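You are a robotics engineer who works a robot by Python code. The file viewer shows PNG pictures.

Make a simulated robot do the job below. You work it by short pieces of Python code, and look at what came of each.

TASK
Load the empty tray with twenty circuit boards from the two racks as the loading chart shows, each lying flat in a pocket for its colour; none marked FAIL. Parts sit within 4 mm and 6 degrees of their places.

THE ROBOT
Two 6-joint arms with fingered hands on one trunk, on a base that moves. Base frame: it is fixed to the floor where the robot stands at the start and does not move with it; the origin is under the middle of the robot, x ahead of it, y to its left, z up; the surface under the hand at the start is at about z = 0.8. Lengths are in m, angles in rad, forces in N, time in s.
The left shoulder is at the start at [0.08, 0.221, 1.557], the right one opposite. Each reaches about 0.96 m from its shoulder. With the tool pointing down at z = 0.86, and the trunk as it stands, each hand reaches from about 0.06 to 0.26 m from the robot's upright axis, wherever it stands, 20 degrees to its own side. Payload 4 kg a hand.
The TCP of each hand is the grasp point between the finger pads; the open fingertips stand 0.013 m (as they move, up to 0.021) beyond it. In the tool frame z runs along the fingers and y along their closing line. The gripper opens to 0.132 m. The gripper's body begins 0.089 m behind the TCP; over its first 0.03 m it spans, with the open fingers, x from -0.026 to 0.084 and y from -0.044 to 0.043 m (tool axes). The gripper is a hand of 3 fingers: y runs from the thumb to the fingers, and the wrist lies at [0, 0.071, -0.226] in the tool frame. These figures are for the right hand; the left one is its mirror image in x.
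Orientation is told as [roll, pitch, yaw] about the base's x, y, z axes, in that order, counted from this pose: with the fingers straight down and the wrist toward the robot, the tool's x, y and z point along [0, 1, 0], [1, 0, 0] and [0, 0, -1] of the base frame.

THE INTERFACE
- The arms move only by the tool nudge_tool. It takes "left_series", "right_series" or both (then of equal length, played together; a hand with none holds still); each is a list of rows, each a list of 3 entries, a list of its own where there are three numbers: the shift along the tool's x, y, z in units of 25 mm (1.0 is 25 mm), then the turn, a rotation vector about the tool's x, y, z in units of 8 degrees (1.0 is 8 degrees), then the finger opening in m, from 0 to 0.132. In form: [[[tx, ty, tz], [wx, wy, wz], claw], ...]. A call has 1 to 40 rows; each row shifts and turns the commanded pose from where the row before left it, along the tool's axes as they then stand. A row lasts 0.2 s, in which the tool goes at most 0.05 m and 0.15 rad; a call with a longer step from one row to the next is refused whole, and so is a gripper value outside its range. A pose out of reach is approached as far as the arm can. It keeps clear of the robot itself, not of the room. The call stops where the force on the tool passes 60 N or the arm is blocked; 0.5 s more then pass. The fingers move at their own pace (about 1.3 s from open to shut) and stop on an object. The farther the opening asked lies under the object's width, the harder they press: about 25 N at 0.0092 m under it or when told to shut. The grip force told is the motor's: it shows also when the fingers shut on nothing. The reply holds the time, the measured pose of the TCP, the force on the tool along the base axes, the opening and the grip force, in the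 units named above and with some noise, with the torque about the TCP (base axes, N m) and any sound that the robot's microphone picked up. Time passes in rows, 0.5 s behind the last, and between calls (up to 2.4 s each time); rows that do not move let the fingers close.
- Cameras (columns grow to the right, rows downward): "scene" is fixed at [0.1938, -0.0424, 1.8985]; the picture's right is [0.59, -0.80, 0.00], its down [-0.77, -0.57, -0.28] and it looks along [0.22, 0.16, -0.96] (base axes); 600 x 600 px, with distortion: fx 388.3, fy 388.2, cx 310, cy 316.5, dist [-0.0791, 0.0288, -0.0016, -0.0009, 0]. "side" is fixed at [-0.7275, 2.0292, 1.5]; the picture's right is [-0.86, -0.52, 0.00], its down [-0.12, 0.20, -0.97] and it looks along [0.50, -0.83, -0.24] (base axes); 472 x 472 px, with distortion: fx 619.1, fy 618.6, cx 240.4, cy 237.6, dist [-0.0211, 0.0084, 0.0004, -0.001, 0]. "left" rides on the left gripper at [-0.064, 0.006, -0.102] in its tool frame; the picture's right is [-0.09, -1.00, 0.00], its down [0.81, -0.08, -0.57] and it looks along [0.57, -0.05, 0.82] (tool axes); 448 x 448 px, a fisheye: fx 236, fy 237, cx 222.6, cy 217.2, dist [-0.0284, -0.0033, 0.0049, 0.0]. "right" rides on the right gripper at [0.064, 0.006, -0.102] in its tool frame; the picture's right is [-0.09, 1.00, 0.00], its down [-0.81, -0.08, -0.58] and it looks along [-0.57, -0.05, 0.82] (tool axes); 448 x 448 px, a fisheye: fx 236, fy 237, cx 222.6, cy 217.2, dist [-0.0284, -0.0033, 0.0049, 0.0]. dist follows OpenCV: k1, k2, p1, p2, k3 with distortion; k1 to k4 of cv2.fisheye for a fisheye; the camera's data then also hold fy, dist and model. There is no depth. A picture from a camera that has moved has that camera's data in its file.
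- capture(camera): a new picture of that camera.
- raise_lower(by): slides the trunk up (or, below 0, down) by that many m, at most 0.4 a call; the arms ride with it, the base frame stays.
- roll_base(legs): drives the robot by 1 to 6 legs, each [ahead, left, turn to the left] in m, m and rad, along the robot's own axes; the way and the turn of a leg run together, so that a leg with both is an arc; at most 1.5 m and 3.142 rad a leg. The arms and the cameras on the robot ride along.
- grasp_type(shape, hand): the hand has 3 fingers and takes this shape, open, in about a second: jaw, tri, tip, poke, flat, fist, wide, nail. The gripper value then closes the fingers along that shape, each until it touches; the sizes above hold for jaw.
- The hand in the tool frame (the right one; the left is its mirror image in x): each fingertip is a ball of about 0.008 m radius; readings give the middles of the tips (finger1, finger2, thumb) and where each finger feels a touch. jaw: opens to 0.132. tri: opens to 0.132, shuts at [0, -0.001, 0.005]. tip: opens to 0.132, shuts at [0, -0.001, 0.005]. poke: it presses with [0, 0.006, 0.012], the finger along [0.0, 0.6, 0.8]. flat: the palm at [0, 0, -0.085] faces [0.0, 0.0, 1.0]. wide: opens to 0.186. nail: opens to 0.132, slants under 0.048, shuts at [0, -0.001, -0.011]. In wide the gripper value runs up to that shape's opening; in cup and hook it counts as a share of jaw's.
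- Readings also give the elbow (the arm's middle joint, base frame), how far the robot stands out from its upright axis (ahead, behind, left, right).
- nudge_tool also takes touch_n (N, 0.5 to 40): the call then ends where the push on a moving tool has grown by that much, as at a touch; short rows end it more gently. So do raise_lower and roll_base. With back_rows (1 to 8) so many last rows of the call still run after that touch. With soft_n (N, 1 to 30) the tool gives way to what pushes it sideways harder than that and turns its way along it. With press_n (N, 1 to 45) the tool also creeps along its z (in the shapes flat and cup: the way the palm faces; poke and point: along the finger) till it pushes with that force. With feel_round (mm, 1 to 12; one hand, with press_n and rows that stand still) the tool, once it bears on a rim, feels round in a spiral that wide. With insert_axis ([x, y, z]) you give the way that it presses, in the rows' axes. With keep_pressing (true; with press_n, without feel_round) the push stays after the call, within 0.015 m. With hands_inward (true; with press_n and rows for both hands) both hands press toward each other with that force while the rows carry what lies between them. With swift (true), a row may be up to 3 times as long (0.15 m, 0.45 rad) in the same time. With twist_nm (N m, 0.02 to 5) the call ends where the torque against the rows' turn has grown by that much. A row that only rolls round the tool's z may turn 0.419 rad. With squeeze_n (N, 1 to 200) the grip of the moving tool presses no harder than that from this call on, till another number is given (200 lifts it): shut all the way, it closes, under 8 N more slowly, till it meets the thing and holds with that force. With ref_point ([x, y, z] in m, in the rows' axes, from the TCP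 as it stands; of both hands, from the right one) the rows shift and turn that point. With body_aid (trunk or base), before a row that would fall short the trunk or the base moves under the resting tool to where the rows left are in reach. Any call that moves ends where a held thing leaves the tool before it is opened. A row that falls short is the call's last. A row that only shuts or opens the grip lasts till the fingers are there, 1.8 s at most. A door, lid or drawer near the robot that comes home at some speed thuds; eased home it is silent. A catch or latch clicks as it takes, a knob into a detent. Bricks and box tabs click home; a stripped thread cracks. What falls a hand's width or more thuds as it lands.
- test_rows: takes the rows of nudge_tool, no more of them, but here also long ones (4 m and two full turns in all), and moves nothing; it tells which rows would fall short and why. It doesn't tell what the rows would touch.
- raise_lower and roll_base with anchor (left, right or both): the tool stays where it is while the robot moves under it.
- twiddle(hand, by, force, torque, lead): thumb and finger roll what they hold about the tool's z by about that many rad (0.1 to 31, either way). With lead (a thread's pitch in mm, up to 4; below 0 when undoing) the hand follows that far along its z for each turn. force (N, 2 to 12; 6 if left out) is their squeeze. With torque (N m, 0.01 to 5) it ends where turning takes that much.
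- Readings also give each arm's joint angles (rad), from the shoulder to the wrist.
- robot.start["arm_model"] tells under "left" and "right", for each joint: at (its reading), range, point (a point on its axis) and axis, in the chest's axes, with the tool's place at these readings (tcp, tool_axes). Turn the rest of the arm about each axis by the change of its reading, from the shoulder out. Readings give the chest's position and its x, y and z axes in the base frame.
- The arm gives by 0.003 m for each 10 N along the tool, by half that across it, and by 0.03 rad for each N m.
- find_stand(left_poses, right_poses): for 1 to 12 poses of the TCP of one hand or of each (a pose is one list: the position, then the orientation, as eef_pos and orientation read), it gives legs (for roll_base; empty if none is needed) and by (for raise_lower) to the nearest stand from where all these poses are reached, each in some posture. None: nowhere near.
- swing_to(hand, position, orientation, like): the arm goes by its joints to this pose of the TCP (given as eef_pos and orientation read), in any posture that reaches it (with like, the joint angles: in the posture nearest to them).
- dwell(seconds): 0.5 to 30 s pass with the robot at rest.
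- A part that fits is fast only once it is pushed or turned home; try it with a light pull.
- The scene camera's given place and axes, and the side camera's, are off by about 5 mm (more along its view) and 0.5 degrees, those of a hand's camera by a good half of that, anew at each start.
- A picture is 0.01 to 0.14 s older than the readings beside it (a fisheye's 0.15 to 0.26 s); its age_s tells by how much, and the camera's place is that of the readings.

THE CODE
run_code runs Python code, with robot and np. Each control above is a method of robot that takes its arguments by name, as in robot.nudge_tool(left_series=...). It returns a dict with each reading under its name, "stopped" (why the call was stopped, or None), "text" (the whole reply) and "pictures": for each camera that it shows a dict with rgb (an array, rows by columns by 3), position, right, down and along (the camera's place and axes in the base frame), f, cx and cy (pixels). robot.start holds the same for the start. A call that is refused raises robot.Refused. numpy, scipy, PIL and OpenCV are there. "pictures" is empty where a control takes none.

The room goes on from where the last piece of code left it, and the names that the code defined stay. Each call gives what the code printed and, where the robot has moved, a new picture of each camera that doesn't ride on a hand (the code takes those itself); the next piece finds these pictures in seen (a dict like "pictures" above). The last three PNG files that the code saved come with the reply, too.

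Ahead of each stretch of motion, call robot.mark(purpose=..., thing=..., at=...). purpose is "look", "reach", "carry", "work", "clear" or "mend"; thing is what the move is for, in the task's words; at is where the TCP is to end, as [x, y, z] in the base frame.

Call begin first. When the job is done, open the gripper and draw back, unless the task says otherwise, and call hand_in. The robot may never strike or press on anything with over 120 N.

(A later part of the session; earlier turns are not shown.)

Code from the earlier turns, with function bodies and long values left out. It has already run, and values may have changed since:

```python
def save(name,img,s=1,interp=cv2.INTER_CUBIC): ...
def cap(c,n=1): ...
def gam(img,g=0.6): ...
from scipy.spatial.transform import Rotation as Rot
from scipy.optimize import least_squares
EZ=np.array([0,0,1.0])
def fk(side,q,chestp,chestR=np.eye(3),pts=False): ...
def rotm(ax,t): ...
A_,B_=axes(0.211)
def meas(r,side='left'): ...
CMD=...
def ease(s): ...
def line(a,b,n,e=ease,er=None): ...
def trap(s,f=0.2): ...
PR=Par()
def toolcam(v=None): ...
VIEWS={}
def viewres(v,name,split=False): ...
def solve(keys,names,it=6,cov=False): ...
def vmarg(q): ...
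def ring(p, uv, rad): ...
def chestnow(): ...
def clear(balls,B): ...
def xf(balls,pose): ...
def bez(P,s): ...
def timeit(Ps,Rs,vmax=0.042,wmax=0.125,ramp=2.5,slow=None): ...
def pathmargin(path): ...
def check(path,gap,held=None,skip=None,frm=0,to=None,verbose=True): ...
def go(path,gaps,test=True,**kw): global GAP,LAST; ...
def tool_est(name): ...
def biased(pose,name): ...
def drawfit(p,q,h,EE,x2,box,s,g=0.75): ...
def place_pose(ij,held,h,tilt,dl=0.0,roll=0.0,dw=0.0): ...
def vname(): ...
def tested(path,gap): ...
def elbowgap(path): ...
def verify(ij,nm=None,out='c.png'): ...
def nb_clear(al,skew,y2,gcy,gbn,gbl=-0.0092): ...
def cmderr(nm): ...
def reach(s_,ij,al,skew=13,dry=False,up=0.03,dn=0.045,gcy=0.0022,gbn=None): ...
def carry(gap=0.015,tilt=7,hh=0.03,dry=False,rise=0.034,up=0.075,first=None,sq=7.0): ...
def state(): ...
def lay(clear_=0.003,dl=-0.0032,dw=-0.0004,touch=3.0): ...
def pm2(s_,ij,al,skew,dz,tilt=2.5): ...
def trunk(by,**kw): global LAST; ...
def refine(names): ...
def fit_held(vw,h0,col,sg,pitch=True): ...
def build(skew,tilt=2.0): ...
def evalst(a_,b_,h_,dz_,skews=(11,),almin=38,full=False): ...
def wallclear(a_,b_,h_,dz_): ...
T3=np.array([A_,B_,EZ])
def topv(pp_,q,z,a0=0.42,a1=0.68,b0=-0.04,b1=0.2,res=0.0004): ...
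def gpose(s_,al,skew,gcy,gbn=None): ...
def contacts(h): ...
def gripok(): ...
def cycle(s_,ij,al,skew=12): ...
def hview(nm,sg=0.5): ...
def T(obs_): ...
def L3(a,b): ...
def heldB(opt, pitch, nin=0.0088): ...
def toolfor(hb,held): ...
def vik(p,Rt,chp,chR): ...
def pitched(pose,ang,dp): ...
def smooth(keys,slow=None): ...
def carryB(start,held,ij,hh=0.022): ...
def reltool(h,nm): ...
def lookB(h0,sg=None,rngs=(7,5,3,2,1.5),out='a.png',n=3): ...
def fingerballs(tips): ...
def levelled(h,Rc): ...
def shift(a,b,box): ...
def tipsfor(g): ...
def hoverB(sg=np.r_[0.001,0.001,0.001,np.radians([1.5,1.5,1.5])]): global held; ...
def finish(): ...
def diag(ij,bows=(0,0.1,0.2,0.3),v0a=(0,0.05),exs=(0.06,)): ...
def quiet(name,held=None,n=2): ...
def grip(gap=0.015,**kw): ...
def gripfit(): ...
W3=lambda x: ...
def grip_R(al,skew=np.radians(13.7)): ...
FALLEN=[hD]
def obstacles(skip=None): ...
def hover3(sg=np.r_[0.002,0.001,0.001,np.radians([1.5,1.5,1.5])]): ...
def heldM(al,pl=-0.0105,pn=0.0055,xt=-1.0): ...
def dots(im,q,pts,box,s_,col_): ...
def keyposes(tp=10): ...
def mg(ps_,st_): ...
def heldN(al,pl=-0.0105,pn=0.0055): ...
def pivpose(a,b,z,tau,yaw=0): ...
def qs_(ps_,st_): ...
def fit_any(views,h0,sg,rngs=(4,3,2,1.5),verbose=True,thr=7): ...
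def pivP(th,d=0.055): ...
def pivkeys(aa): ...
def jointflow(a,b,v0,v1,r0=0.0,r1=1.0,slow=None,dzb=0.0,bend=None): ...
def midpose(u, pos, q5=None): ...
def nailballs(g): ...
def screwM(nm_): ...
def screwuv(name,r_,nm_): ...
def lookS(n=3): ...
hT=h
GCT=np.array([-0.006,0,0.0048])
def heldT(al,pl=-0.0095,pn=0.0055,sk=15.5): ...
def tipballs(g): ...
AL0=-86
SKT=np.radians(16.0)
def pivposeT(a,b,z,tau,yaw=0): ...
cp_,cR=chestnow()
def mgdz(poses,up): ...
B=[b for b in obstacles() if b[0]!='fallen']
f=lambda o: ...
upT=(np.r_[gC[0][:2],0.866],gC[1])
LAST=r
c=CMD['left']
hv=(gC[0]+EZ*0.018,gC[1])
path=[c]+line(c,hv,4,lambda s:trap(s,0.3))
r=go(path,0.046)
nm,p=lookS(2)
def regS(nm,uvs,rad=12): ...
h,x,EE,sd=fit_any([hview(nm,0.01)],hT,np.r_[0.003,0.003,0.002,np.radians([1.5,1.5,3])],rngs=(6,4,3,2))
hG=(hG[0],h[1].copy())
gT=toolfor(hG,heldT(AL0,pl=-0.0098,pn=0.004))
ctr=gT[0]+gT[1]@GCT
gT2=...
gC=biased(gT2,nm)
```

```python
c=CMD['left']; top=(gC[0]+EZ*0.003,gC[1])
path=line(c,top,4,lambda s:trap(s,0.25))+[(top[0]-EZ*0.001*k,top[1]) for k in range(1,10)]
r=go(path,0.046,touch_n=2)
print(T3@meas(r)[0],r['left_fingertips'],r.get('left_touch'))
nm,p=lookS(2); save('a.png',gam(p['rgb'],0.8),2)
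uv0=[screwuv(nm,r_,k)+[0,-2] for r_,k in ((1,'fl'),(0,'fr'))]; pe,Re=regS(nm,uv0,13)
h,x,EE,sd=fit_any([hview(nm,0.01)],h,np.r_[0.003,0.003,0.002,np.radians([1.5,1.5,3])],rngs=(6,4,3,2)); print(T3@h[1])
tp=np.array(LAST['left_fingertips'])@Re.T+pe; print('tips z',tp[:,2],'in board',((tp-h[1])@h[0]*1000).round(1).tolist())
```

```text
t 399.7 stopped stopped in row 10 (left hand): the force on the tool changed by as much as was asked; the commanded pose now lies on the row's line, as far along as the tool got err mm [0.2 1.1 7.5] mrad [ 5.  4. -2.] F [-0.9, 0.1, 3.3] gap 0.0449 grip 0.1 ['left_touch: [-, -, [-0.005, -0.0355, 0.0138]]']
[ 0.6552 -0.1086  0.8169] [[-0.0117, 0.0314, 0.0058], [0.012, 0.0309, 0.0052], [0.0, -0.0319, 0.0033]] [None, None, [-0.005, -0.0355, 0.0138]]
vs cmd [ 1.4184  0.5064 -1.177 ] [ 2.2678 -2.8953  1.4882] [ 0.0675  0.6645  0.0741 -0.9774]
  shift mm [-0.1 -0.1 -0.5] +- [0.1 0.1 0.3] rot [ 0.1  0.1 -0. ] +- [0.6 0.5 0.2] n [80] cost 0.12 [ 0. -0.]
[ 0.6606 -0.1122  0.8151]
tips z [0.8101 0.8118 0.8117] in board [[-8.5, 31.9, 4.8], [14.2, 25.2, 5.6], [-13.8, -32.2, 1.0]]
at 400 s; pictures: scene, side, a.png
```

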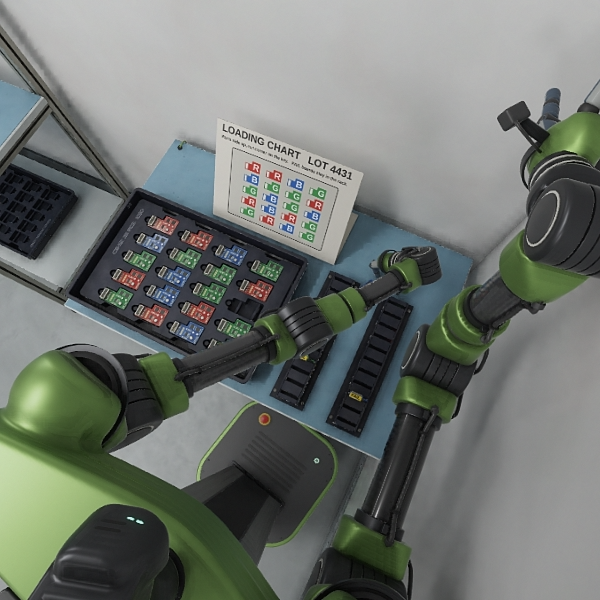

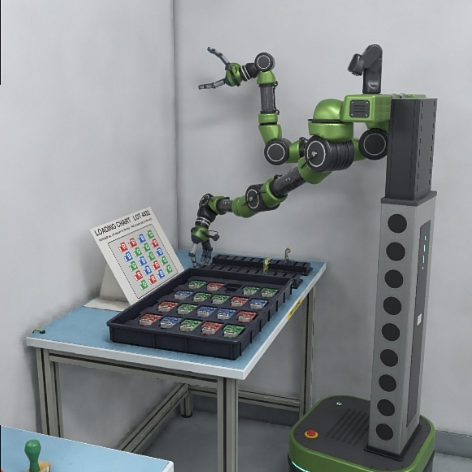

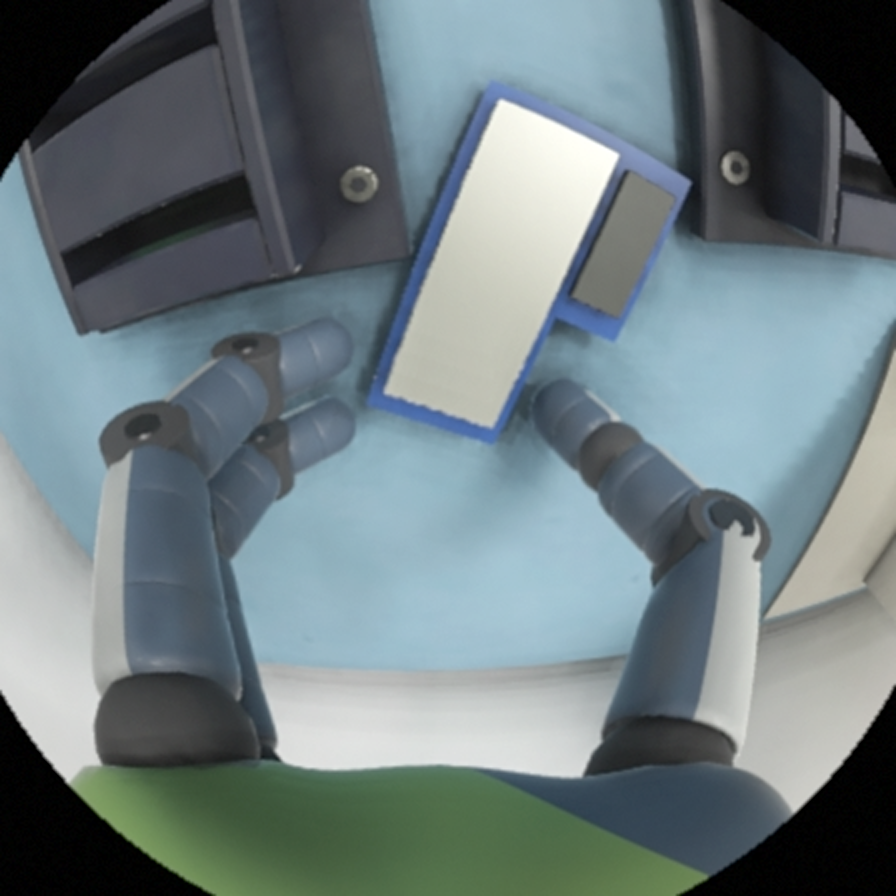

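```python
hB=h; c=CMD['left']; e=(c[0]+hB[0][:,0]*np.array([1,1,0])*0.0015,c[1])
r=go([e,e,e],[0.046,0.015,0.015],test=False,squeeze_n=5)
print(r['left_fingertips'],r.get('left_touch'),T3@meas(r)[0])
nm,p=lookS(2); save('a.png',gam(p['rgb'],0.8),2)
uv0=[screwuv(nm,r_,k)+[0,-2] for r_,k in ((1,'fl'),(0,'fr'))]; pe,Re=regS(nm,uv0,13)
h,x,EE,sd=fit_any([hview(nm,0.01)],hB,np.r_[0.003,0.003,0.002,np.radians([2.5,2.5,3])],rngs=(6,4,3,2)); print(T3@h[1])
tp=np.array(LAST['left_fingertips'])@Re.T+pe; print('tips z',tp[:,2],'in board',((tp-h[1])@h[0]*1000).round(1).tolist())
hH=(Re.T@h[0],Re.T@(h[1]-pe)); print('contacts',contacts(hH))
```

```text
t 401.4 stopped None err mm [-1.3 -0.5 -1.8] mrad [-2.  1. -0.] F [0.8, 1.1, 0.3] gap 0.025 grip 4.2 ['left_touch: [[-0.0101, 0.0178, 0.0041], -, [-0.0019, -0.0142, 0.0024]]']
[[-0.0124, 0.0232, 0.0058], [0.0108, 0.0168, 0.004], [0.0009, -0.0196, 0.0041]] [[-0.0101, 0.0178, 0.0041], None, [-0.0019, -0.0142, 0.0024]] [ 0.6551 -0.1095  0.8151]
vs cmd [ 0.8805  0.0319 -0.8021] [-1.2936 -2.4329 -1.6768] [-0.0513 -0.2547 -0.0447  0.3281]
  shift mm [ 0.5  2.8 -4. ] +- [0.1 0.1 0.3] rot [1.7 3.5 1.9] +- [0.7 0.6 0.2] n [68] cost 0.22 [0. 0.]
[ 0.6587 -0.1148  0.8197]
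tips z [0.8103 0.8131 0.8115] in board [[-10.1, 22.1, 7.4], [10.2, 9.2, 8.5], [-9.8, -22.8, 6.8]]
contacts [[-9.3, 16.2, 5.9], None, [-10.6, -16.8, 4.8]]
at 401 s; pictures: scene, side, a.png
```

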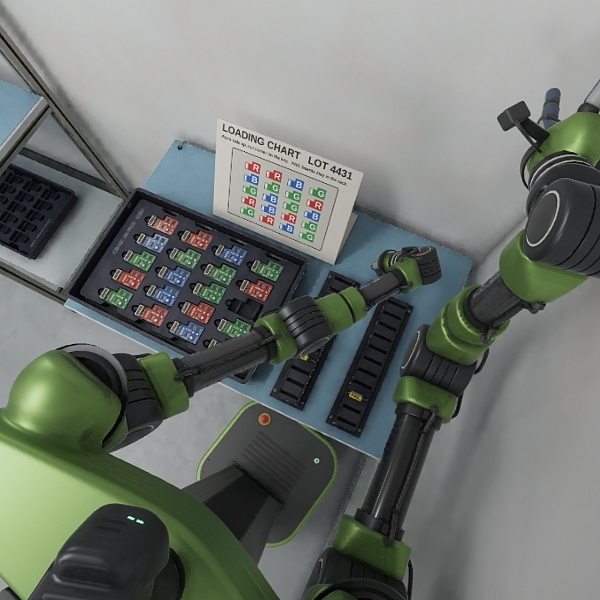

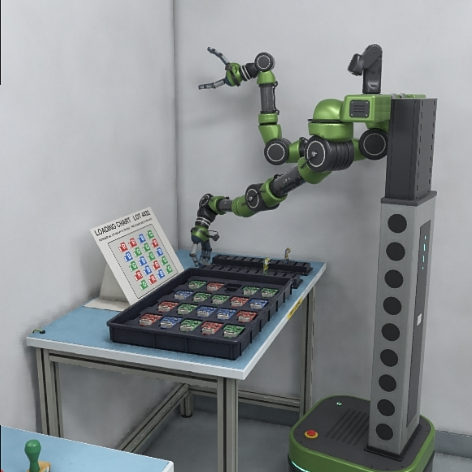

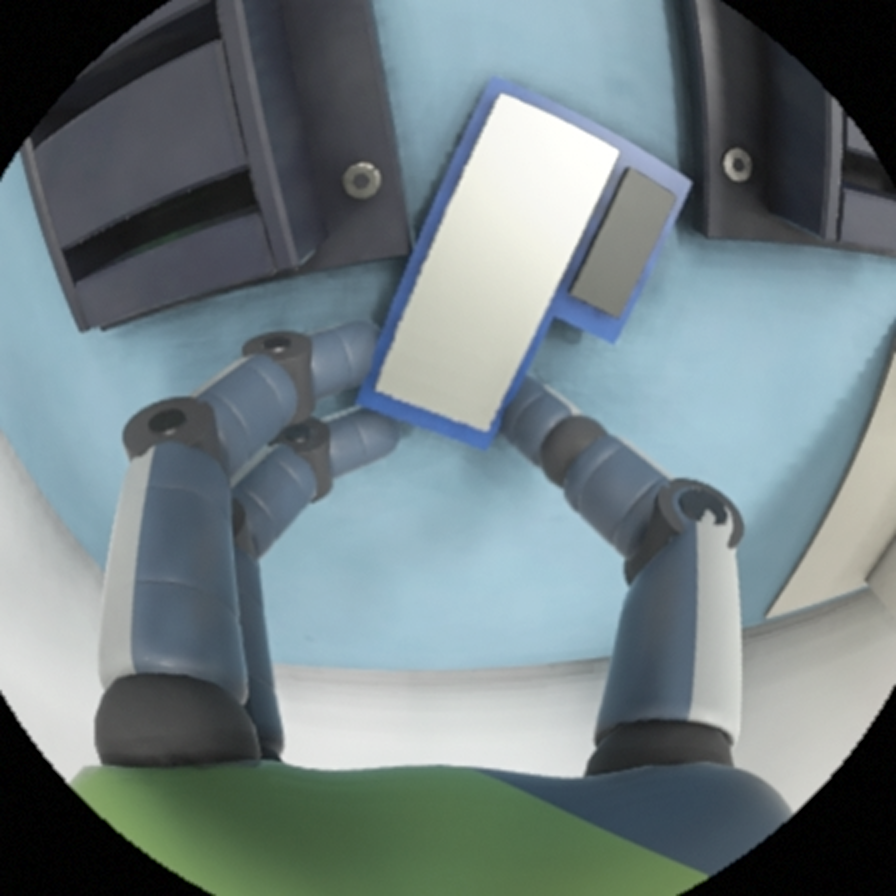

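```python
FALLEN.clear()
hH0=hH
c=CMD['left']; u=(c[0]+EZ*0.025,c[1]); path=[c]+line(c,u,5,lambda s:trap(s,0.35))
r=go(path,0.015,squeeze_n=7)
def heldfit(h0,sg=np.r_[0.002,0.002,0.002,np.radians([2.5,5,3])],rngs=(6,4,3,2),out='a.png',n=2):
    p=cap('left',n); vw=[(p,toolcam(),fingerballs(LAST['left_fingertips']),0.01)]
    h,x,EE,sd=fit_any(vw,h0,sg,rngs=rngs)
    z=h[0].T@np.array([0,0,1.0]); tp=((np.array(LAST['left_fingertips'])-h[1])@h[0]*1000).round(1).tolist()
    print('alpha %.1f'%np.degrees(np.arctan2(-z[2],-z[0])),'tips',tp,'contacts',contacts(h) if LAST.get('left_touch') else None)
    save(out,drawfit(p,vw[0][1],h,EE[0],x[6:8],np.array([110,20,370,280]),3)); return h
hH=heldfit(hH)
```

```text
t 403.1 stopped None err mm [-1.6 -1.2 -1. ] mrad [-2. -1.  0.] F [-0.3, 0.0, -0.2] gap 0.0238 grip 7.2 ['left_touch: [[-0.0101, 0.0171, 0.0037], -, [-0.0013, -0.0133, 0.0023]]']
  shift mm [ 0.1  0.3 -0.3] +- [0.1 0.2 0.4] rot [1.  3.2 0.5] +- [0.7 0.6 0.2] n [72] cost 0.32 [ 0. -0.]
alpha -79.6 tips [[-9.5, 20.6, 7.7], [10.7, 6.9, 10.2], [-10.1, -23.0, 7.4]] contacts [[-9.3, 15.2, 5.6], None, [-9.9, -16.5, 5.3]]
at 403 s; pictures: scene, side, a.png
```

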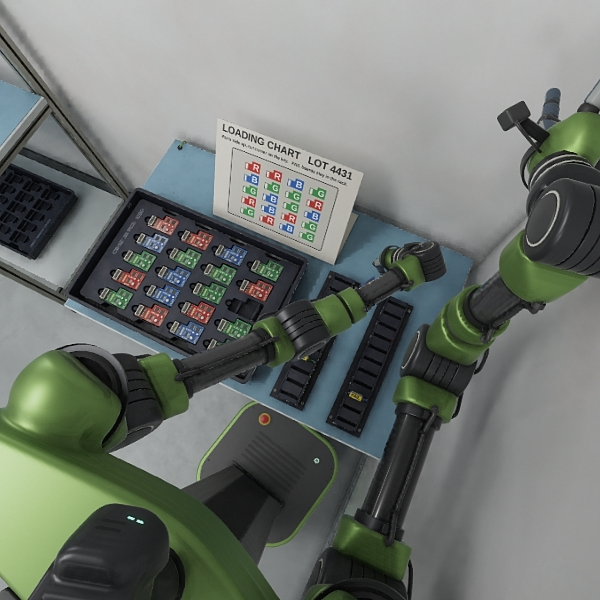

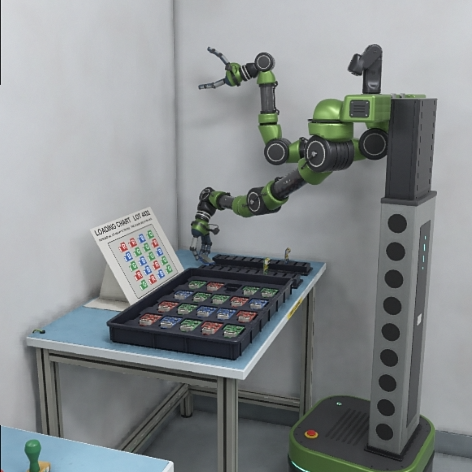

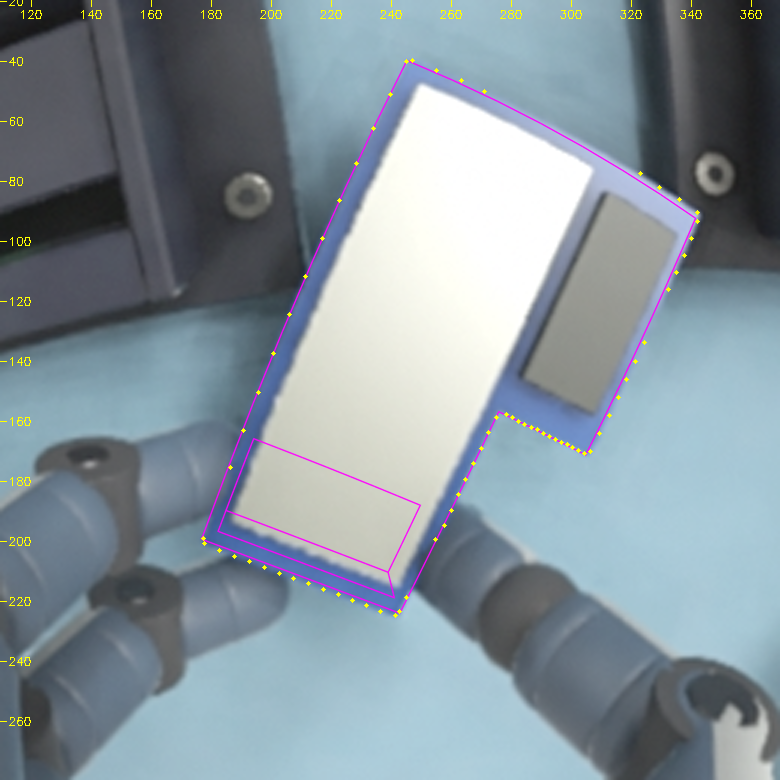

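```python
pre=pivposeT(0.385,0.074,0.915,70)
robot.mark(purpose='mend',thing='fallen blue circuit board, to be turned parts side up',at=pre[0].tolist())
trunk(0.27)
print(LAST['left_finger_gap'],LAST['left_gripper_force'],LAST['left_touch'],LAST['trunk travel left (down, up)'],LAST['left_joint angles'])
hH=heldfit(hH)
qa,qb=vik(np.array([CMD['left'][0],pre[0]]),np.array([CMD['left'][1],pre[1]]),*chestnow()); print(qa,qb)
```

```text
trunk None 0.27
0.0237 7.3 [[-0.0102, 0.0162, 0.0039], None, [-0.0017, -0.0147, 0.0016]] [-0.831, 0.009] [-0.382, 0.915, 0.0, 0.66, -0.651, -1.754, -1.258]
  shift mm [-0.1  0.2 -0.2] +- [0.1 0.2 0.4] rot [-0.4  0.5  0.3] +- [0.7 0.6 0.2] n [77] cost 0.31 [ 0. -0.]
alpha -79.0 tips [[-9.0, 19.8, 6.9], [10.8, 6.5, 10.6], [-11.6, -24.3, 7.7]] contacts [[-9.5, 14.2, 6.0], None, [-10.6, -17.9, 4.6]]
[-0.3801  0.9424  0.      0.6056 -0.6491 -1.7362 -1.2466] [ 0.5312 -0.2017  0.      1.3243  1.3077 -1.0149  2.8439]
at 407 s; pictures: scene, side, a.png
```

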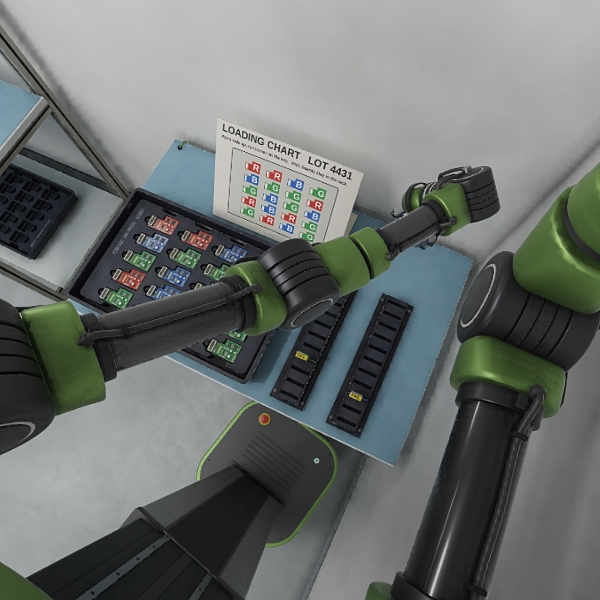

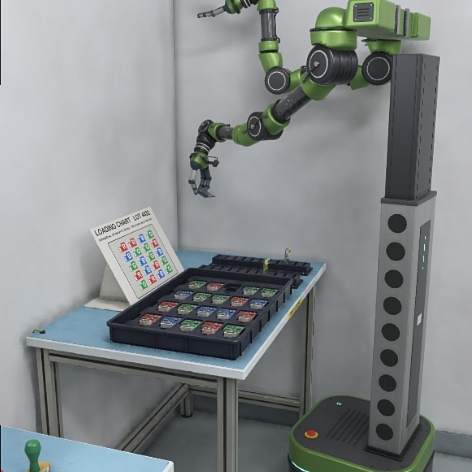

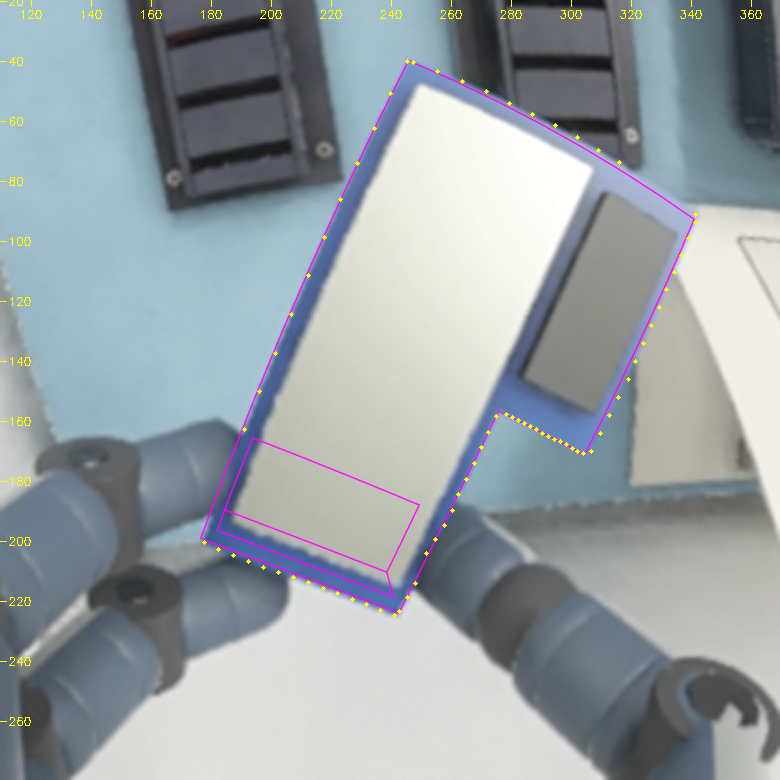

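```python
c=CMD['left']
best=[]
for v0 in (W3([-0.08,0.08,0.0]),W3([-0.05,0.10,-0.02]),W3([-0.10,0.05,0.02])):
  for v1z in (0.12,0.16):
    for r1 in (0.8,0.88):
      for bend5 in (0,0.2):
        path=jointflow(c,pre,v0,EZ*v1z,r0=0.0,r1=r1,bend=[0,0,0,0,0,bend5,0],slow=lambda d:np.interp(d[-1]-d,[0,0.04,0.12],[0.012,0.02,0.04]))
        m,q=pathmargin(path); print((T3@v0).round(2),v1z,r1,bend5,len(path),'m %.2f'%m.min(),'dq %.2f'%np.abs(np.diff(q,axis=0)).max(),'eg %.3f'%elbowgap(path))
```

```text
[-0.08  0.08  0.  ] 0.12 0.8 0 52 m -0.10 dq 0.15 eg 0.166
[-0.08  0.08  0.  ] 0.12 0.8 0.2 53 m -0.10 dq 0.17 eg 0.166
[-0.08  0.08  0.  ] 0.12 0.88 0 51 m -0.07 dq 0.16 eg 0.167
[-0.08  0.08  0.  ] 0.12 0.88 0.2 52 m 0.01 dq 0.18 eg 0.167
[-0.08  0.08  0.  ] 0.16 0.8 0 53 m -0.14 dq 0.15 eg 0.161
[-0.08  0.08  0.  ] 0.16 0.8 0.2 54 m -0.14 dq 0.17 eg 0.161
[-0.08  0.08  0.  ] 0.16 0.88 0 51 m -0.08 dq 0.16 eg 0.163
[-0.08  0.08  0.  ] 0.16 0.88 0.2 53 m -0.03 dq 0.18 eg 0.163
[-0.05  0.1  -0.02] 0.12 0.8 0 52 m -0.09 dq 0.14 eg 0.168
[-0.05  0.1  -0.02] 0.12 0.8 0.2 53 m -0.09 dq 0.16 eg 0.168
[-0.05  0.1  -0.02] 0.12 0.88 0 51 m -0.03 dq 0.15 eg 0.169
[-0.05  0.1  -0.02] 0.12 0.88 0.2 52 m 0.01 dq 0.17 eg 0.168
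[-0.05  0.1  -0.02] 0.16 0.8 0 53 m -0.13 dq 0.14 eg 0.164
[-0.05  0.1  -0.02] 0.16 0.8 0.2 54 m -0.13 dq 0.16 eg 0.164
[-0.05  0.1  -0.02] 0.16 0.88 0 51 m -0.05 dq 0.15 eg 0.164
[-0.05  0.1  -0.02] 0.16 0.88 0.2 52 m -0.02 dq 0.17 eg 0.164
[-0.1   0.05  0.02] 0.12 0.8 0 52 m -0.10 dq 0.16 eg 0.164
[-0.1   0.05  0.02] 0.12 0.8 0.2 53 m -0.10 dq 0.18 eg 0.164
[-0.1   0.05  0.02] 0.12 0.88 0 51 m -0.09 dq 0.16 eg 0.166
[-0.1   0.05  0.02] 0.12 0.88 0.2 52 m 0.00 dq 0.18 eg 0.165
[-0.1   0.05  0.02] 0.16 0.8 0 53 m -0.15 dq 0.16 eg 0.159
[-0.1   0.05  0.02] 0.16 0.8 0.2 54 m -0.15 dq 0.17 eg 0.159
[-0.1   0.05  0.02] 0.16 0.88 0 51 m -0.11 dq 0.16 eg 0.162
[-0.1   0.05  0.02] 0.16 0.88 0.2 53 m -0.03 dq 0.18 eg 0.162
at 407 s; pictures: none, as the robot has not moved
```

```python
def wristflow(a,b,v0,v1,r0=0.0,r1=1.0,slow=None,bend=(0,0,0),wmax=0.125):
    s=np.linspace(0,1,81); Ps=bez([a[0],a[0]+v0,b[0]+v1,b[0]],s); x=np.clip((s-r0)/(r1-r0),0,1); u=0.4*ease(x)+0.6*x
    cp_,cR=chestnow(); qa,qb=vik(np.array([a[0],b[0]]),np.array([a[1],b[1]]),cp_,cR); x0=qa[[0,1,3]]; Rs=[]
    for P_,u_ in zip(Ps,u):
        qw=qa[4:]+(qb[4:]-qa[4:])*u_+np.array(bend)*np.sin(np.pi*u_)
        f_=lambda x:fk('left',np.r_[x[0],x[1],0,x[2],qw],cp_,cR)[0]-P_
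        x0=least_squares(f_,x0).x; Rs.append(fk('left',np.r_[x0[0],x0[1],0,x0[2],qw],cp_,cR)[1])
    Rs[0]=a[1]; Rs[-1]=b[1]; d=np.r_[0,np.cumsum(np.linalg.norm(np.diff(Ps,axis=0),axis=1))]
    path=timeit(Ps,np.array(Rs),wmax=wmax,slow=np.full(len(s),0.05) if slow is None else slow(d),ramp=2.0); path[-1]=b; return path
cand={}
for v0 in ([-0.08,0.08,0.0],[-0.10,0.05,0.0]):
  for v1z in (0.12,):
    for r1 in (0.85,0.95):
      for bend5 in (0,0.3):
        path=wristflow(c,pre,W3(v0),EZ*v1z,r1=r1,bend=(0,bend5,0),wmax=0.135,slow=lambda d:np.interp(d[-1]-d,[0,0.04,0.12],[0.012,0.02,0.04]))
        m,q=pathmargin(path); print(v0,v1z,r1,bend5,len(path),'m %.2f'%m.min(),'dq %.2f'%np.abs(np.diff(q,axis=0)).max(),'eg %.3f'%elbowgap(path)); check(path,0.024,held=hH); cand[(v0[0],r1,bend5)]=path
```

```text
[-0.08, 0.08, 0.0] 0.12 0.85 0 55 m -0.64 dq 6.22 eg 0.180
rows 55 margin -0.64 hand [('rimR', 12.9), ('rim', 13.8), ('insert', 38.8)] board [('rimR', 24.3), ('rack', 30.8), ('rim', 31.3)] arm [('insert', 94.5)] right arm 0.123
[-0.08, 0.08, 0.0] 0.12 0.85 0.3 56 m -0.66 dq 6.22 eg 0.180
rows 56 margin -0.66 hand [('rimR', 12.8), ('rim', 13.7), ('insert', 38.7)] board [('rimR', 24.3), ('rack', 30.8), ('rim', 31.3)] arm [('insert', 95.8)] right arm 0.123
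[-0.08, 0.08, 0.0] 0.12 0.95 0 53 m -0.63 dq 0.24 eg 0.180
rows 53 margin -0.63 hand [('rimR', 12.9), ('rim', 13.8), ('insert', 38.7)] board [('rimR', 24.3), ('rack', 30.8), ('rim', 31.3)] arm [('insert', 94.5)] right arm 0.124
[-0.08, 0.08, 0.0] 0.12 0.95 0.3 54 m -0.63 dq 0.28 eg 0.180
rows 54 margin -0.63 hand [('rimR', 12.8), ('rim', 13.7), ('insert', 38.6)] board [('rimR', 24.3), ('rack', 30.8), ('rim', 31.3)] arm [('insert', 95.7)] right arm 0.123
[-0.1, 0.05, 0.0] 0.12 0.85 0 55 m -0.64 dq 6.22 eg 0.180
rows 55 margin -0.64 hand [('rimR', 12.9), ('rim', 13.8), ('insert', 38.8)] board [('rimR', 24.3), ('rack', 30.8), ('rim', 31.3)] arm [('insert', 94.4)] right arm 0.120
[-0.1, 0.05, 0.0] 0.12 0.85 0.3 56 m -0.66 dq 6.22 eg 0.180
rows 56 margin -0.66 hand [('rimR', 12.8), ('rim', 13.7), ('insert', 38.7)] board [('rimR', 24.3), ('rack', 30.8), ('rim', 31.3)] arm [('insert', 95.8)] right arm 0.123
[-0.1, 0.05, 0.0] 0.12 0.95 0 53 m -0.63 dq 0.25 eg 0.180
rows 53 margin -0.63 hand [('rimR', 12.9), ('rim', 13.8), ('insert', 38.8)] board [('rimR', 24.3), ('rack', 30.8), ('rim', 31.3)] arm [('insert', 94.5)] right arm 0.121
[-0.1, 0.05, 0.0] 0.12 0.95 0.3 54 m -0.63 dq 0.28 eg 0.180
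rows 54 margin -0.63 hand [('rimR', 12.8), ('rim', 13.7), ('insert', 38.7)] board [('rimR', 24.3), ('rack', 30.8), ('rim', 31.3)] arm [('insert', 95.7)] right arm 0.123
at 407 s; pictures: none, as the robot has not moved
```

```python
print([j['range'] for j in robot.start['arm_model']['left']['joints']] if 'joints' in robot.start['arm_model']['left'] else robot.start['arm_model']['left'])
path=cand[(-0.08,0.95,0)]; m,q=pathmargin(path)
for k in range(0,len(path),3): print(k,(T3@path[k][0]).round(3),q[k].round(2),round(m[k],2),(T3@path[k][1][:,2]).round(2))
```

```text
{'at': [-0.22113, 0.662, 0.0, 0.68155, 0.1576, -2.02196, 0.24051], 'range': [[-1.8675, 1.8675], [-1.15192, 2.16421], [0.0, 0.0], [0.03491, 2.56563], [-2.86234, 2.86234], [-2.00713, 2.00713], [-3.00197, 3.00197]], 'point': [[0.0742, 0.2208, 0.104], [0.0746, 0.2208, 0.0004], [0.1424, 0.2056, -0.0881], [0.3296, 0.1637, -0.2712], [0.4255, 0.1422, -0.3325], [0.6468, 0.0925, -0.3841], [0.6021, 0.0925, -0.438]], 'axis': [[-0.0035, 0.0, 1.0], [-0.2193, -0.9757, -0.0008], [0.0, 0.0, 0.0], [-0.2193, -0.9757, -0.0008], [-0.9514, 0.2136, 0.222], [-0.1826, -0.9713, 0.1522], [0.6382, 0.0007, 0.7699]], 'slides': [False, False, False, False, False, False, False], 'tcp': [0.5774, 0.0924, -0.6101], 'tool_axes': [[-0.0008, 1.0, -0.0003], [1.0, 0.0008, 0.006], [0.006, -0.0003, -1.0]]}
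0 [ 0.655 -0.108  1.112] [-0.38  0.98  0.    0.53 -0.64 -1.74 -1.23] 0.27 [ 0.01 -0.02 -1.  ]
3 [ 0.624 -0.08   1.109] [-0.33  0.97  0.    0.53 -0.51 -1.97 -1.04] 0.04 [-0.09 -0.03 -1.  ]
6 [ 0.594 -0.056  1.103] [-0.29  0.8   0.    0.84 -0.37 -2.23 -0.72] -0.23 [-0.05 -0.05 -1.  ]
9 [ 0.567 -0.037  1.095] [-0.27  0.69  0.    1.03 -0.17 -2.39 -0.27] -0.38 [ 0.01 -0.   -1.  ]
12 [ 0.542 -0.019  1.086] [-0.25  0.61  0.    1.14  0.07 -2.45  0.27] -0.44 [ 0.02  0.1  -0.99]
15 [ 0.518 -0.004  1.076] [-0.23  0.55  0.    1.19  0.31 -2.42  0.8 ] -0.41 [-0.03  0.22 -0.98]
18 [0.497 0.01  1.065] [-0.21  0.52  0.    1.2   0.48 -2.33  1.26] -0.32 [-0.14  0.31 -0.94]
21 [0.478 0.022 1.054] [-0.16  0.49  0.    1.18  0.6  -2.21  1.66] -0.2 [-0.31  0.33 -0.89]
24 [0.461 0.033 1.042] [-0.1   0.47  0.    1.15  0.69 -2.08  1.99] -0.07 [-0.51  0.28 -0.82]
27 [0.445 0.042 1.03 ] [-0.01  0.43  0.    1.12  0.75 -1.95  2.29] 0.06 [-0.68  0.13 -0.72]
30 [0.431 0.051 1.017] [ 0.08  0.39  0.    1.09  0.81 -1.83  2.56] 0.18 [-0.79 -0.09 -0.6 ]
33 [0.419 0.058 1.004] [ 0.18  0.33  0.    1.07  0.85 -1.72  2.82] 0.18 [-0.82 -0.35 -0.46]
36 [0.408 0.064 0.989] [ 0.29  0.26  0.    1.05  0.9  -1.62  3.07] -0.07 [-0.74 -0.6  -0.3 ]
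39 [0.398 0.07  0.973] [ 0.39  0.17  0.    1.04  0.94 -1.53  3.31] -0.31 [-0.56 -0.82 -0.15]
42 [0.391 0.074 0.952] [ 0.49  0.08  0.    1.02  0.97 -1.43  3.55] -0.55 [-0.3  -0.96 -0.02]
45 [0.387 0.076 0.926] [ 0.53  0.03  0.    1.    1.01 -1.31  3.55] -0.55 [-0.15 -0.99 -0.03]
48 [0.387 0.077 0.924] [ 0.53 -0.1   0.    1.21  1.11 -1.15  3.26] -0.25 [-0.1  -0.97 -0.2 ]
51 [0.387 0.077 0.922] [ 0.53 -0.19  0.    1.32  1.29 -1.02  2.88] 0.12 [-0.01 -0.94 -0.33]
at 407 s; pictures: none, as the robot has not moved
```

```python
def wristflow(a,b,v0,v1,r0=0.0,r1=1.0,slow=None,bend=(0,0,0),wmax=0.125):
    s=np.linspace(0,1,81); Ps=bez([a[0],a[0]+v0,b[0]+v1,b[0]],s); x=np.clip((s-r0)/(r1-r0),0,1); u=0.4*ease(x)+0.6*x
    cp_,cR=chestnow(); qa,qb=vik(np.array([a[0],b[0]]),np.array([a[1],b[1]]),cp_,cR); x0=qa[[0,1,3]]; Rs=[]
    for P_,u_ in zip(Ps,u):
        qw=qa[4:]+(qb[4:]-qa[4:])*u_+np.array(bend)*np.sin(np.pi*u_)
        f_=lambda x:fk('left',np.r_[x[0],x[1],0,x[2],qw],cp_,cR)[0]-P_
        x0=least_squares(f_,x0+[0,-0.25,0.5]).x; Rs.append(fk('left',np.r_[x0[0],x0[1],0,x0[2],qw],cp_,cR)[1])
    print('start mismatch',np.degrees(Rot.from_matrix(Rs[0].T@a[1]).magnitude()).round(2),np.degrees(Rot.from_matrix(Rs[-1].T@b[1]).magnitude()).round(2))
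    Rs[0]=a[1]; Rs[-1]=b[1]; d=np.r_[0,np.cumsum(np.linalg.norm(np.diff(Ps,axis=0),axis=1))]
    path=timeit(Ps,np.array(Rs),wmax=wmax,slow=np.full(len(s),0.05) if slow is None else slow(d),ramp=2.0); path[-1]=b; return path
def viajoint(keys,slow=None,wmax=0.13):
    # keys: joint vectors; smooth path through them
    from scipy.interpolate import PchipInterpolator
    Q=np.array(keys); d=np.r_[0,np.cumsum(np.linalg.norm(np.diff(Q,axis=0),axis=1))]; s=np.linspace(0,d[-1],160); Qs=PchipInterpolator(d,Q)(s)
    F=[fk('left',q_,*chestnow()) for q_ in Qs]; return np.array([f_[0] for f_ in F]),np.array([f_[1] for f_ in F])
qa,qb=vik(np.array([c[0],pre[0]]),np.array([c[1],pre[1]]),*chestnow())
for u in np.linspace(0,1,11):
    P_,R_=fk('left',qa+(qb-qa)*u,*chestnow())[:2]; print(round(u,1),(T3@P_).round(3),(T3@R_[:,2]).round(2),(T3@R_[:,0]).round(2))
```

```text
0.0 [ 0.656 -0.109  1.112] [ 0.04 -0.04 -1.  ] [ 0.97 -0.23  0.05]
0.1 [ 0.679 -0.085  1.056] [ 0.22 -0.21 -0.95] [0.96 0.19 0.18]
0.2 [ 0.694 -0.044  1.012] [ 0.41 -0.24 -0.88] [0.75 0.63 0.18]
0.3 [0.693 0.011 0.972] [ 0.54 -0.14 -0.83] [0.34 0.94 0.06]
0.4 [0.668 0.072 0.931] [ 0.55  0.03 -0.83] [-0.19  0.98 -0.09]
0.5 [0.619 0.124 0.892] [ 0.42  0.17 -0.89] [-0.68  0.71 -0.18]
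0.6 [0.552 0.153 0.858] [ 0.17  0.17 -0.97] [-0.97  0.23 -0.13]
0.7 [0.481 0.152 0.839] [-0.09 -0.   -1.  ] [-0.95 -0.3   0.09]
0.8 [0.423 0.127 0.842] [-0.25 -0.33 -0.91] [-0.64 -0.65  0.41]
0.9 [0.391 0.095 0.872] [-0.23 -0.7  -0.68] [-0.17 -0.66  0.73]
1.0 [0.387 0.077 0.922] [-0.   -0.94 -0.34] [ 0.28 -0.33  0.9 ]
at 407 s; pictures: none, as the robot has not moved
```

```python
def bumpflow(a,b,bump,pw=1.0,slow=None,wmax=0.135,lead=0.0):
    cp_,cR=chestnow(); qa,qb=vik(np.array([a[0],b[0]]),np.array([a[1],b[1]]),cp_,cR); u=np.linspace(0,1,161); Ps=[]; Rs=[]
    for u_ in u:
        q=qa+(qb-qa)*u_+np.array(bump)*np.sin(np.pi*u_**pw); q[4:]=(qa+(qb-qa)*(u_+lead*np.sin(np.pi*u_)))[4:]+np.array(bump)[4:]*np.sin(np.pi*u_**pw)
        P_,R_=fk('left',q,cp_,cR)[:2]; Ps.append(P_); Rs.append(R_)
    Ps=np.array(Ps); Ps+=np.outer(1-u,a[0]-Ps[0])+np.outer(u,b[0]-Ps[-1]); Rs[0]=a[1]; Rs[-1]=b[1]
    d=np.r_[0,np.cumsum(np.linalg.norm(np.diff(Ps,axis=0),axis=1))]
    path=timeit(Ps,np.array(Rs),wmax=wmax,slow=np.full(len(u),0.05) if slow is None else slow(d),ramp=2.0); path[-1]=b; return path
cand={}
for b0,b1,b3,pw in ((-0.1,0.05,0.3,1.5),(-0.15,0.0,0.45,1.5),(-0.15,0.1,0.3,2.0),(-0.15,0.05,0.35,1.7)):
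    path=bumpflow(c,pre,[b0,b1,0,b3,0,0,0],pw,lead=0.1,slow=lambda d:np.interp(d[-1]-d,[0,0.04,0.12],[0.012,0.02,0.04]))
    m,q=pathmargin(path); print(b0,b1,b3,pw,'eg %.3f'%elbowgap(path)); check(path,0.024,held=hH); cand[(b0,b1,b3,pw)]=path
    print([(T3@p_[0]).round(3).tolist() for p_ in path[::4]])
```

```text
-0.1 0.05 0.3 1.5 eg 0.180
rows 46 margin 0.16 hand [('chart', 36.3), ('(0, 7)', 42.9), ('insert', 43.8)] board [('rimR', 3.1), ('rim', 9.4), ('chart', 26.0)] arm [('conn', 116.8)] right arm 0.132
[[0.658, -0.109, 1.108], [0.688, -0.11, 1.076], [0.718, -0.096, 1.063], [0.737, -0.068, 1.058], [0.739, -0.03, 1.052], [0.721, 0.008, 1.041], [0.684, 0.037, 1.023], [0.632, 0.056, 1.001], [0.57, 0.067, 0.977], [0.504, 0.074, 0.954], [0.441, 0.077, 0.935], [0.39, 0.077, 0.923]]
-0.15 0.0 0.45 1.5 eg 0.180
rows 46 margin 0.16 hand [('(0, 7)', 42.9), ('insert', 43.8), ('rimR', 51.4)] board [('rimR', 11.9), ('rim', 18.8), ('insert', 34.9)] arm [('conn', 117.3)] right arm 0.132
[[0.658, -0.11, 1.108], [0.689, -0.113, 1.077], [0.718, -0.104, 1.069], [0.735, -0.081, 1.07], [0.735, -0.048, 1.072], [0.714, -0.016, 1.068], [0.674, 0.011, 1.055], [0.619, 0.03, 1.034], [0.557, 0.046, 1.007], [0.495, 0.06, 0.976], [0.437, 0.071, 0.946], [0.389, 0.076, 0.923]]
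-0.15 0.1 0.3 2.0 eg 0.180
rows 46 margin 0.16 hand [('chart', 33.4), ('(0, 7)', 42.9), ('insert', 43.8)] board [('rimR', 13.6), ('rim', 20.5), ('chart', 35.4)] arm [('conn', 116.5)] right arm 0.133
[[0.658, -0.109, 1.108], [0.686, -0.104, 1.068], [0.711, -0.085, 1.045], [0.726, -0.054, 1.033], [0.727, -0.02, 1.025], [0.711, 0.009, 1.019], [0.68, 0.025, 1.017], [0.636, 0.032, 1.016], [0.581, 0.04, 1.007], [0.516, 0.056, 0.982], [0.447, 0.071, 0.949], [0.389, 0.076, 0.923]]
-0.15 0.05 0.35 1.7 eg 0.180
rows 46 margin 0.16 hand [('(0, 7)', 42.9), ('insert', 43.8), ('chart', 48.8)] board [('rimR', 12.5), ('rim', 19.3), ('insert', 34.9)] arm [('conn', 116.9)] right arm 0.132
[[0.658, -0.109, 1.108], [0.687, -0.108, 1.072], [0.714, -0.095, 1.055], [0.731, -0.068, 1.049], [0.731, -0.035, 1.045], [0.713, -0.005, 1.039], [0.677, 0.016, 1.03], [0.626, 0.029, 1.017], [0.567, 0.042, 0.998], [0.504, 0.057, 0.973], [0.442, 0.07, 0.945], [0.389, 0.076, 0.923]]
at 407 s; pictures: none, as the robot has not moved
```

```python
res_=[]
pre=pivposeT(0.385,0.070,0.917,70)
for b0 in (-0.1,-0.18):
  for b1,b3 in ((-0.15,0.75),(-0.25,0.9),(-0.1,0.75)):
    for pw in (1.0,1.25):
      for lead in (0.1,0.2):
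        path=bumpflow(c,pre,[b0,b1,0,b3,0,0,0],pw,lead=lead,wmax=0.14,slow=lambda d:np.interp(d[-1]-d,[0,0.04,0.12],[0.014,0.022,0.04]))
        k=check(path,0.024,held=hH,verbose=False); P_=np.array([p_[0] for p_ in path]); Ln=np.linalg.norm(np.diff(P_,axis=0),axis=1).sum()
        res_.append(((b0,b1,b3,pw,lead),path)); print(len(res_)-1,(b0,b1,b3,pw,lead),len(path),np.round(k,3),'len %.2f'%Ln,'amax %.3f'%(P_@A_).max(),'zmax %.3f'%P_[:,2].max())
```

```text
0 (-0.1, -0.15, 0.75, 1.0, 0.1) 46 [0.147 0.041 0.011 0.119] len 0.65 amax 0.742 zmax 1.176
1 (-0.1, -0.15, 0.75, 1.0, 0.2) 46 [0.147 0.041 0.025 0.119] len 0.65 amax 0.747 zmax 1.174
2 (-0.1, -0.15, 0.75, 1.25, 0.1) 46 [0.147 0.041 0.015 0.12 ] len 0.61 amax 0.742 zmax 1.138
3 (-0.1, -0.15, 0.75, 1.25, 0.2) 46 [0.147 0.041 0.025 0.119] len 0.61 amax 0.745 zmax 1.130
4 (-0.1, -0.25, 0.9, 1.0, 0.1) 46 [0.147 0.041 0.014 0.12 ] len 0.64 amax 0.728 zmax 1.184
5 (-0.1, -0.25, 0.9, 1.0, 0.2) 47 [0.147 0.041 0.026 0.116] len 0.64 amax 0.734 zmax 1.179
6 (-0.1, -0.25, 0.9, 1.25, 0.1) 46 [0.147 0.041 0.018 0.12 ] len 0.61 amax 0.731 zmax 1.146
7 (-0.1, -0.25, 0.9, 1.25, 0.2) 46 [0.147 0.041 0.026 0.119] len 0.62 amax 0.736 zmax 1.136
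8 (-0.1, -0.1, 0.75, 1.0, 0.1) 46 [0.147 0.041 0.011 0.12 ] len 0.71 amax 0.755 zmax 1.207
9 (-0.1, -0.1, 0.75, 1.0, 0.2) 47 [0.147 0.041 0.024 0.116] len 0.70 amax 0.758 zmax 1.203
10 (-0.1, -0.1, 0.75, 1.25, 0.1) 46 [0.147 0.041 0.015 0.12 ] len 0.66 amax 0.753 zmax 1.166
11 (-0.1, -0.1, 0.75, 1.25, 0.2) 47 [0.147 0.041 0.024 0.116] len 0.65 amax 0.755 zmax 1.156
12 (-0.18, -0.15, 0.75, 1.0, 0.1) 46 [0.147 0.041 0.016 0.119] len 0.63 amax 0.725 zmax 1.176
13 (-0.18, -0.15, 0.75, 1.0, 0.2) 46 [0.147 0.041 0.028 0.119] len 0.63 amax 0.730 zmax 1.174
14 (-0.18, -0.15, 0.75, 1.25, 0.1) 46 [0.147 0.041 0.02  0.12 ] len 0.58 amax 0.729 zmax 1.138
15 (-0.18, -0.15, 0.75, 1.25, 0.2) 46 [0.147 0.041 0.028 0.119] len 0.59 amax 0.733 zmax 1.130
16 (-0.18, -0.25, 0.9, 1.0, 0.1) 46 [0.147 0.041 0.019 0.12 ] len 0.62 amax 0.712 zmax 1.183
17 (-0.18, -0.25, 0.9, 1.0, 0.2) 46 [0.147 0.041 0.028 0.119] len 0.63 amax 0.719 zmax 1.179
18 (-0.18, -0.25, 0.9, 1.25, 0.1) 46 [0.147 0.041 0.022 0.12 ] len 0.58 amax 0.719 zmax 1.146
19 (-0.18, -0.25, 0.9, 1.25, 0.2) 46 [0.147 0.041 0.028 0.119] len 0.60 amax 0.726 zmax 1.136
20 (-0.18, -0.1, 0.75, 1.0, 0.1) 46 [0.147 0.041 0.016 0.119] len 0.69 amax 0.737 zmax 1.207
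21 (-0.18, -0.1, 0.75, 1.0, 0.2) 47 [0.147 0.041 0.027 0.116] len 0.68 amax 0.741 zmax 1.203
22 (-0.18, -0.1, 0.75, 1.25, 0.1) 46 [0.147 0.041 0.02  0.12 ] len 0.63 amax 0.740 zmax 1.166
23 (-0.18, -0.1, 0.75, 1.25, 0.2) 46 [0.147 0.041 0.027 0.119] len 0.63 amax 0.743 zmax 1.156
at 407 s; pictures: none, as the robot has not moved
```

```python
full=[c]+res_[19][1]
def retime(poses,wmax=0.135,slow=None):
    dense=[poses[0]]
    for a_,b_ in zip(poses[:-1],poses[1:]): dense+=line(a_,b_,4,lambda s:s)
    Ps=np.array([p_[0] for p_ in dense]); d=np.r_[0,np.cumsum(np.linalg.norm(np.diff(Ps,axis=0),axis=1))]
    path=timeit(Ps,np.array([p_[1] for p_ in dense]),wmax=wmax,slow=np.full(len(d),0.045) if slow is None else slow(d),ramp=2.0); path[-1]=poses[-1]; return path
k=30; pa=retime(full[:k+1]); pb=retime(full[k:],slow=lambda d:np.interp(d[-1]-d,[0,0.04,0.12],[0.012,0.02,0.035]))
print(len(pa),len(pb),T3@pa[-1][0]); check(pa,0.024,held=hH); print(tested(pa,0.015))
r=go(pa,0.015)
hH=heldfit(hH)
```

```text
32 18 [ 0.5392 -0.0274  1.1257]
rows 32 margin 0.28 hand [('chart', 147.8), ('rack', 248.5), ('table', 266.7)] board [('chart', 168.3), ('rack', 205.2), ('table', 236.4)] arm [('chart', 267.3)] right arm 0.132
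(True, 'every row is in reach')
t 414.5 stopped None err mm [-0.2 -2.  -1.8] mrad [-8.  0.  1.] F [-0.4, 0.1, 0.1] gap 0.0232 grip 7.0 ['left_touch: [[-0.0096, 0.0168, 0.0048], -, [-0.0024, -0.014, 0.002]]']
  shift mm [-0.2 -0.9 -0.4] +- [0.1 0.2 0.6] rot [-1.2  3.1 -0.7] +- [0.7 0.8 0.3] n [56] cost 0.09 [ 0. -0.]
alpha -75.9 tips [[-9.1, 20.7, 7.8], [10.7, 7.6, 12.3], [-10.4, -23.1, 6.2]] contacts [[-9.0, 15.5, 7.8], None, [-10.6, -16.1, 4.9]]
at 414 s; pictures: scene, side, a.png
```

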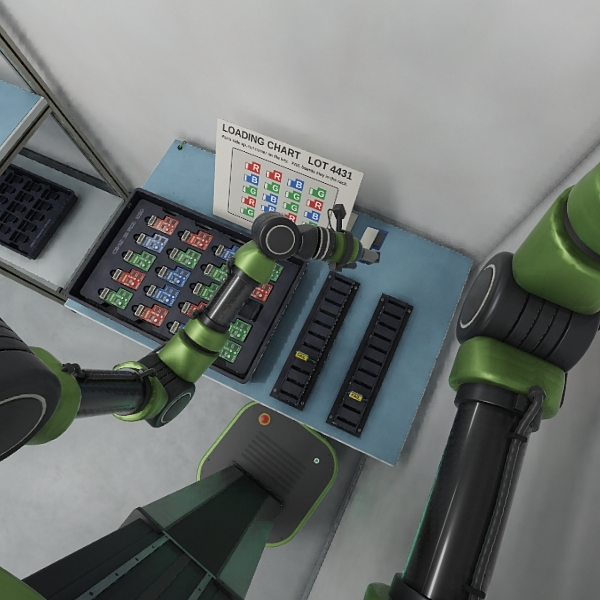

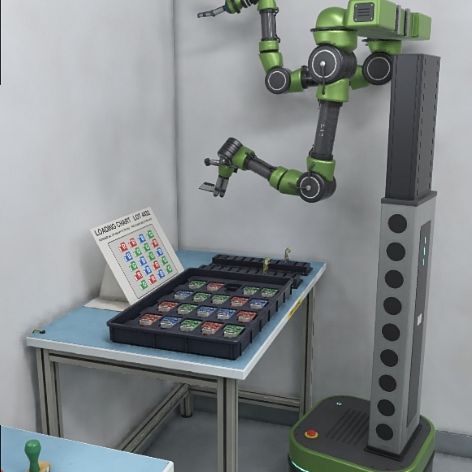

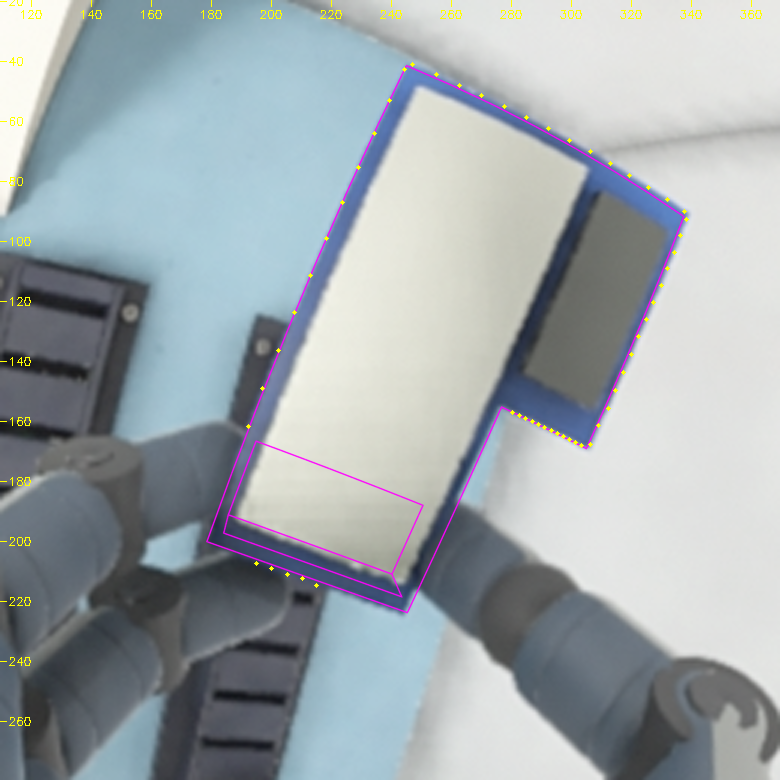

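```python
k_=check(pb,0.024,held=hH); print(tested(pb,0.015)); assert k_[2]>0.015
r=go(pb,0.015)
hH=heldfit(hH)
p=cap('left',2); save('b.png',gam(p['rgb'],0.7),2)
print(LAST['left_joint angles'])
```

```text
rows 18 margin 0.14 hand [('(0, 7)', 41.0), ('insert', 45.8), ('rimR', 54.0)] board [('rimR', 32.0), ('rim', 39.0), ('table', 41.2)] arm [('conn', 118.8)] right arm 0.290
(True, 'every row is in reach')
t 418.6 stopped None err mm [-1.7 -4.1 -2. ] mrad [-4. -3.  5.] F [0.6, -0.3, -0.8] gap 0.023 grip 7.3 ['left_touch: [[-0.0105, 0.0172, 0.0038], -, [-0.0017, -0.0147, 0.0028]]']
  shift mm [-0.2  0.2  0.5] +- [0.1 0.2 0.5] rot [ 0.7 -0.7  0. ] +- [0.6 0.7 0.3] n [77] cost 0.39 [ 0. -0.]
alpha -76.6 tips [[-8.8, 20.5, 7.1], [11.0, 7.4, 11.5], [-10.2, -23.3, 6.1]] contacts [[-9.2, 15.9, 6.0], None, [-10.1, -17.1, 5.5]]
[0.508, -0.215, 0.0, 1.328, 1.328, -0.99, 2.84]
at 419 s; pictures: scene, side, a.png, b.png
```

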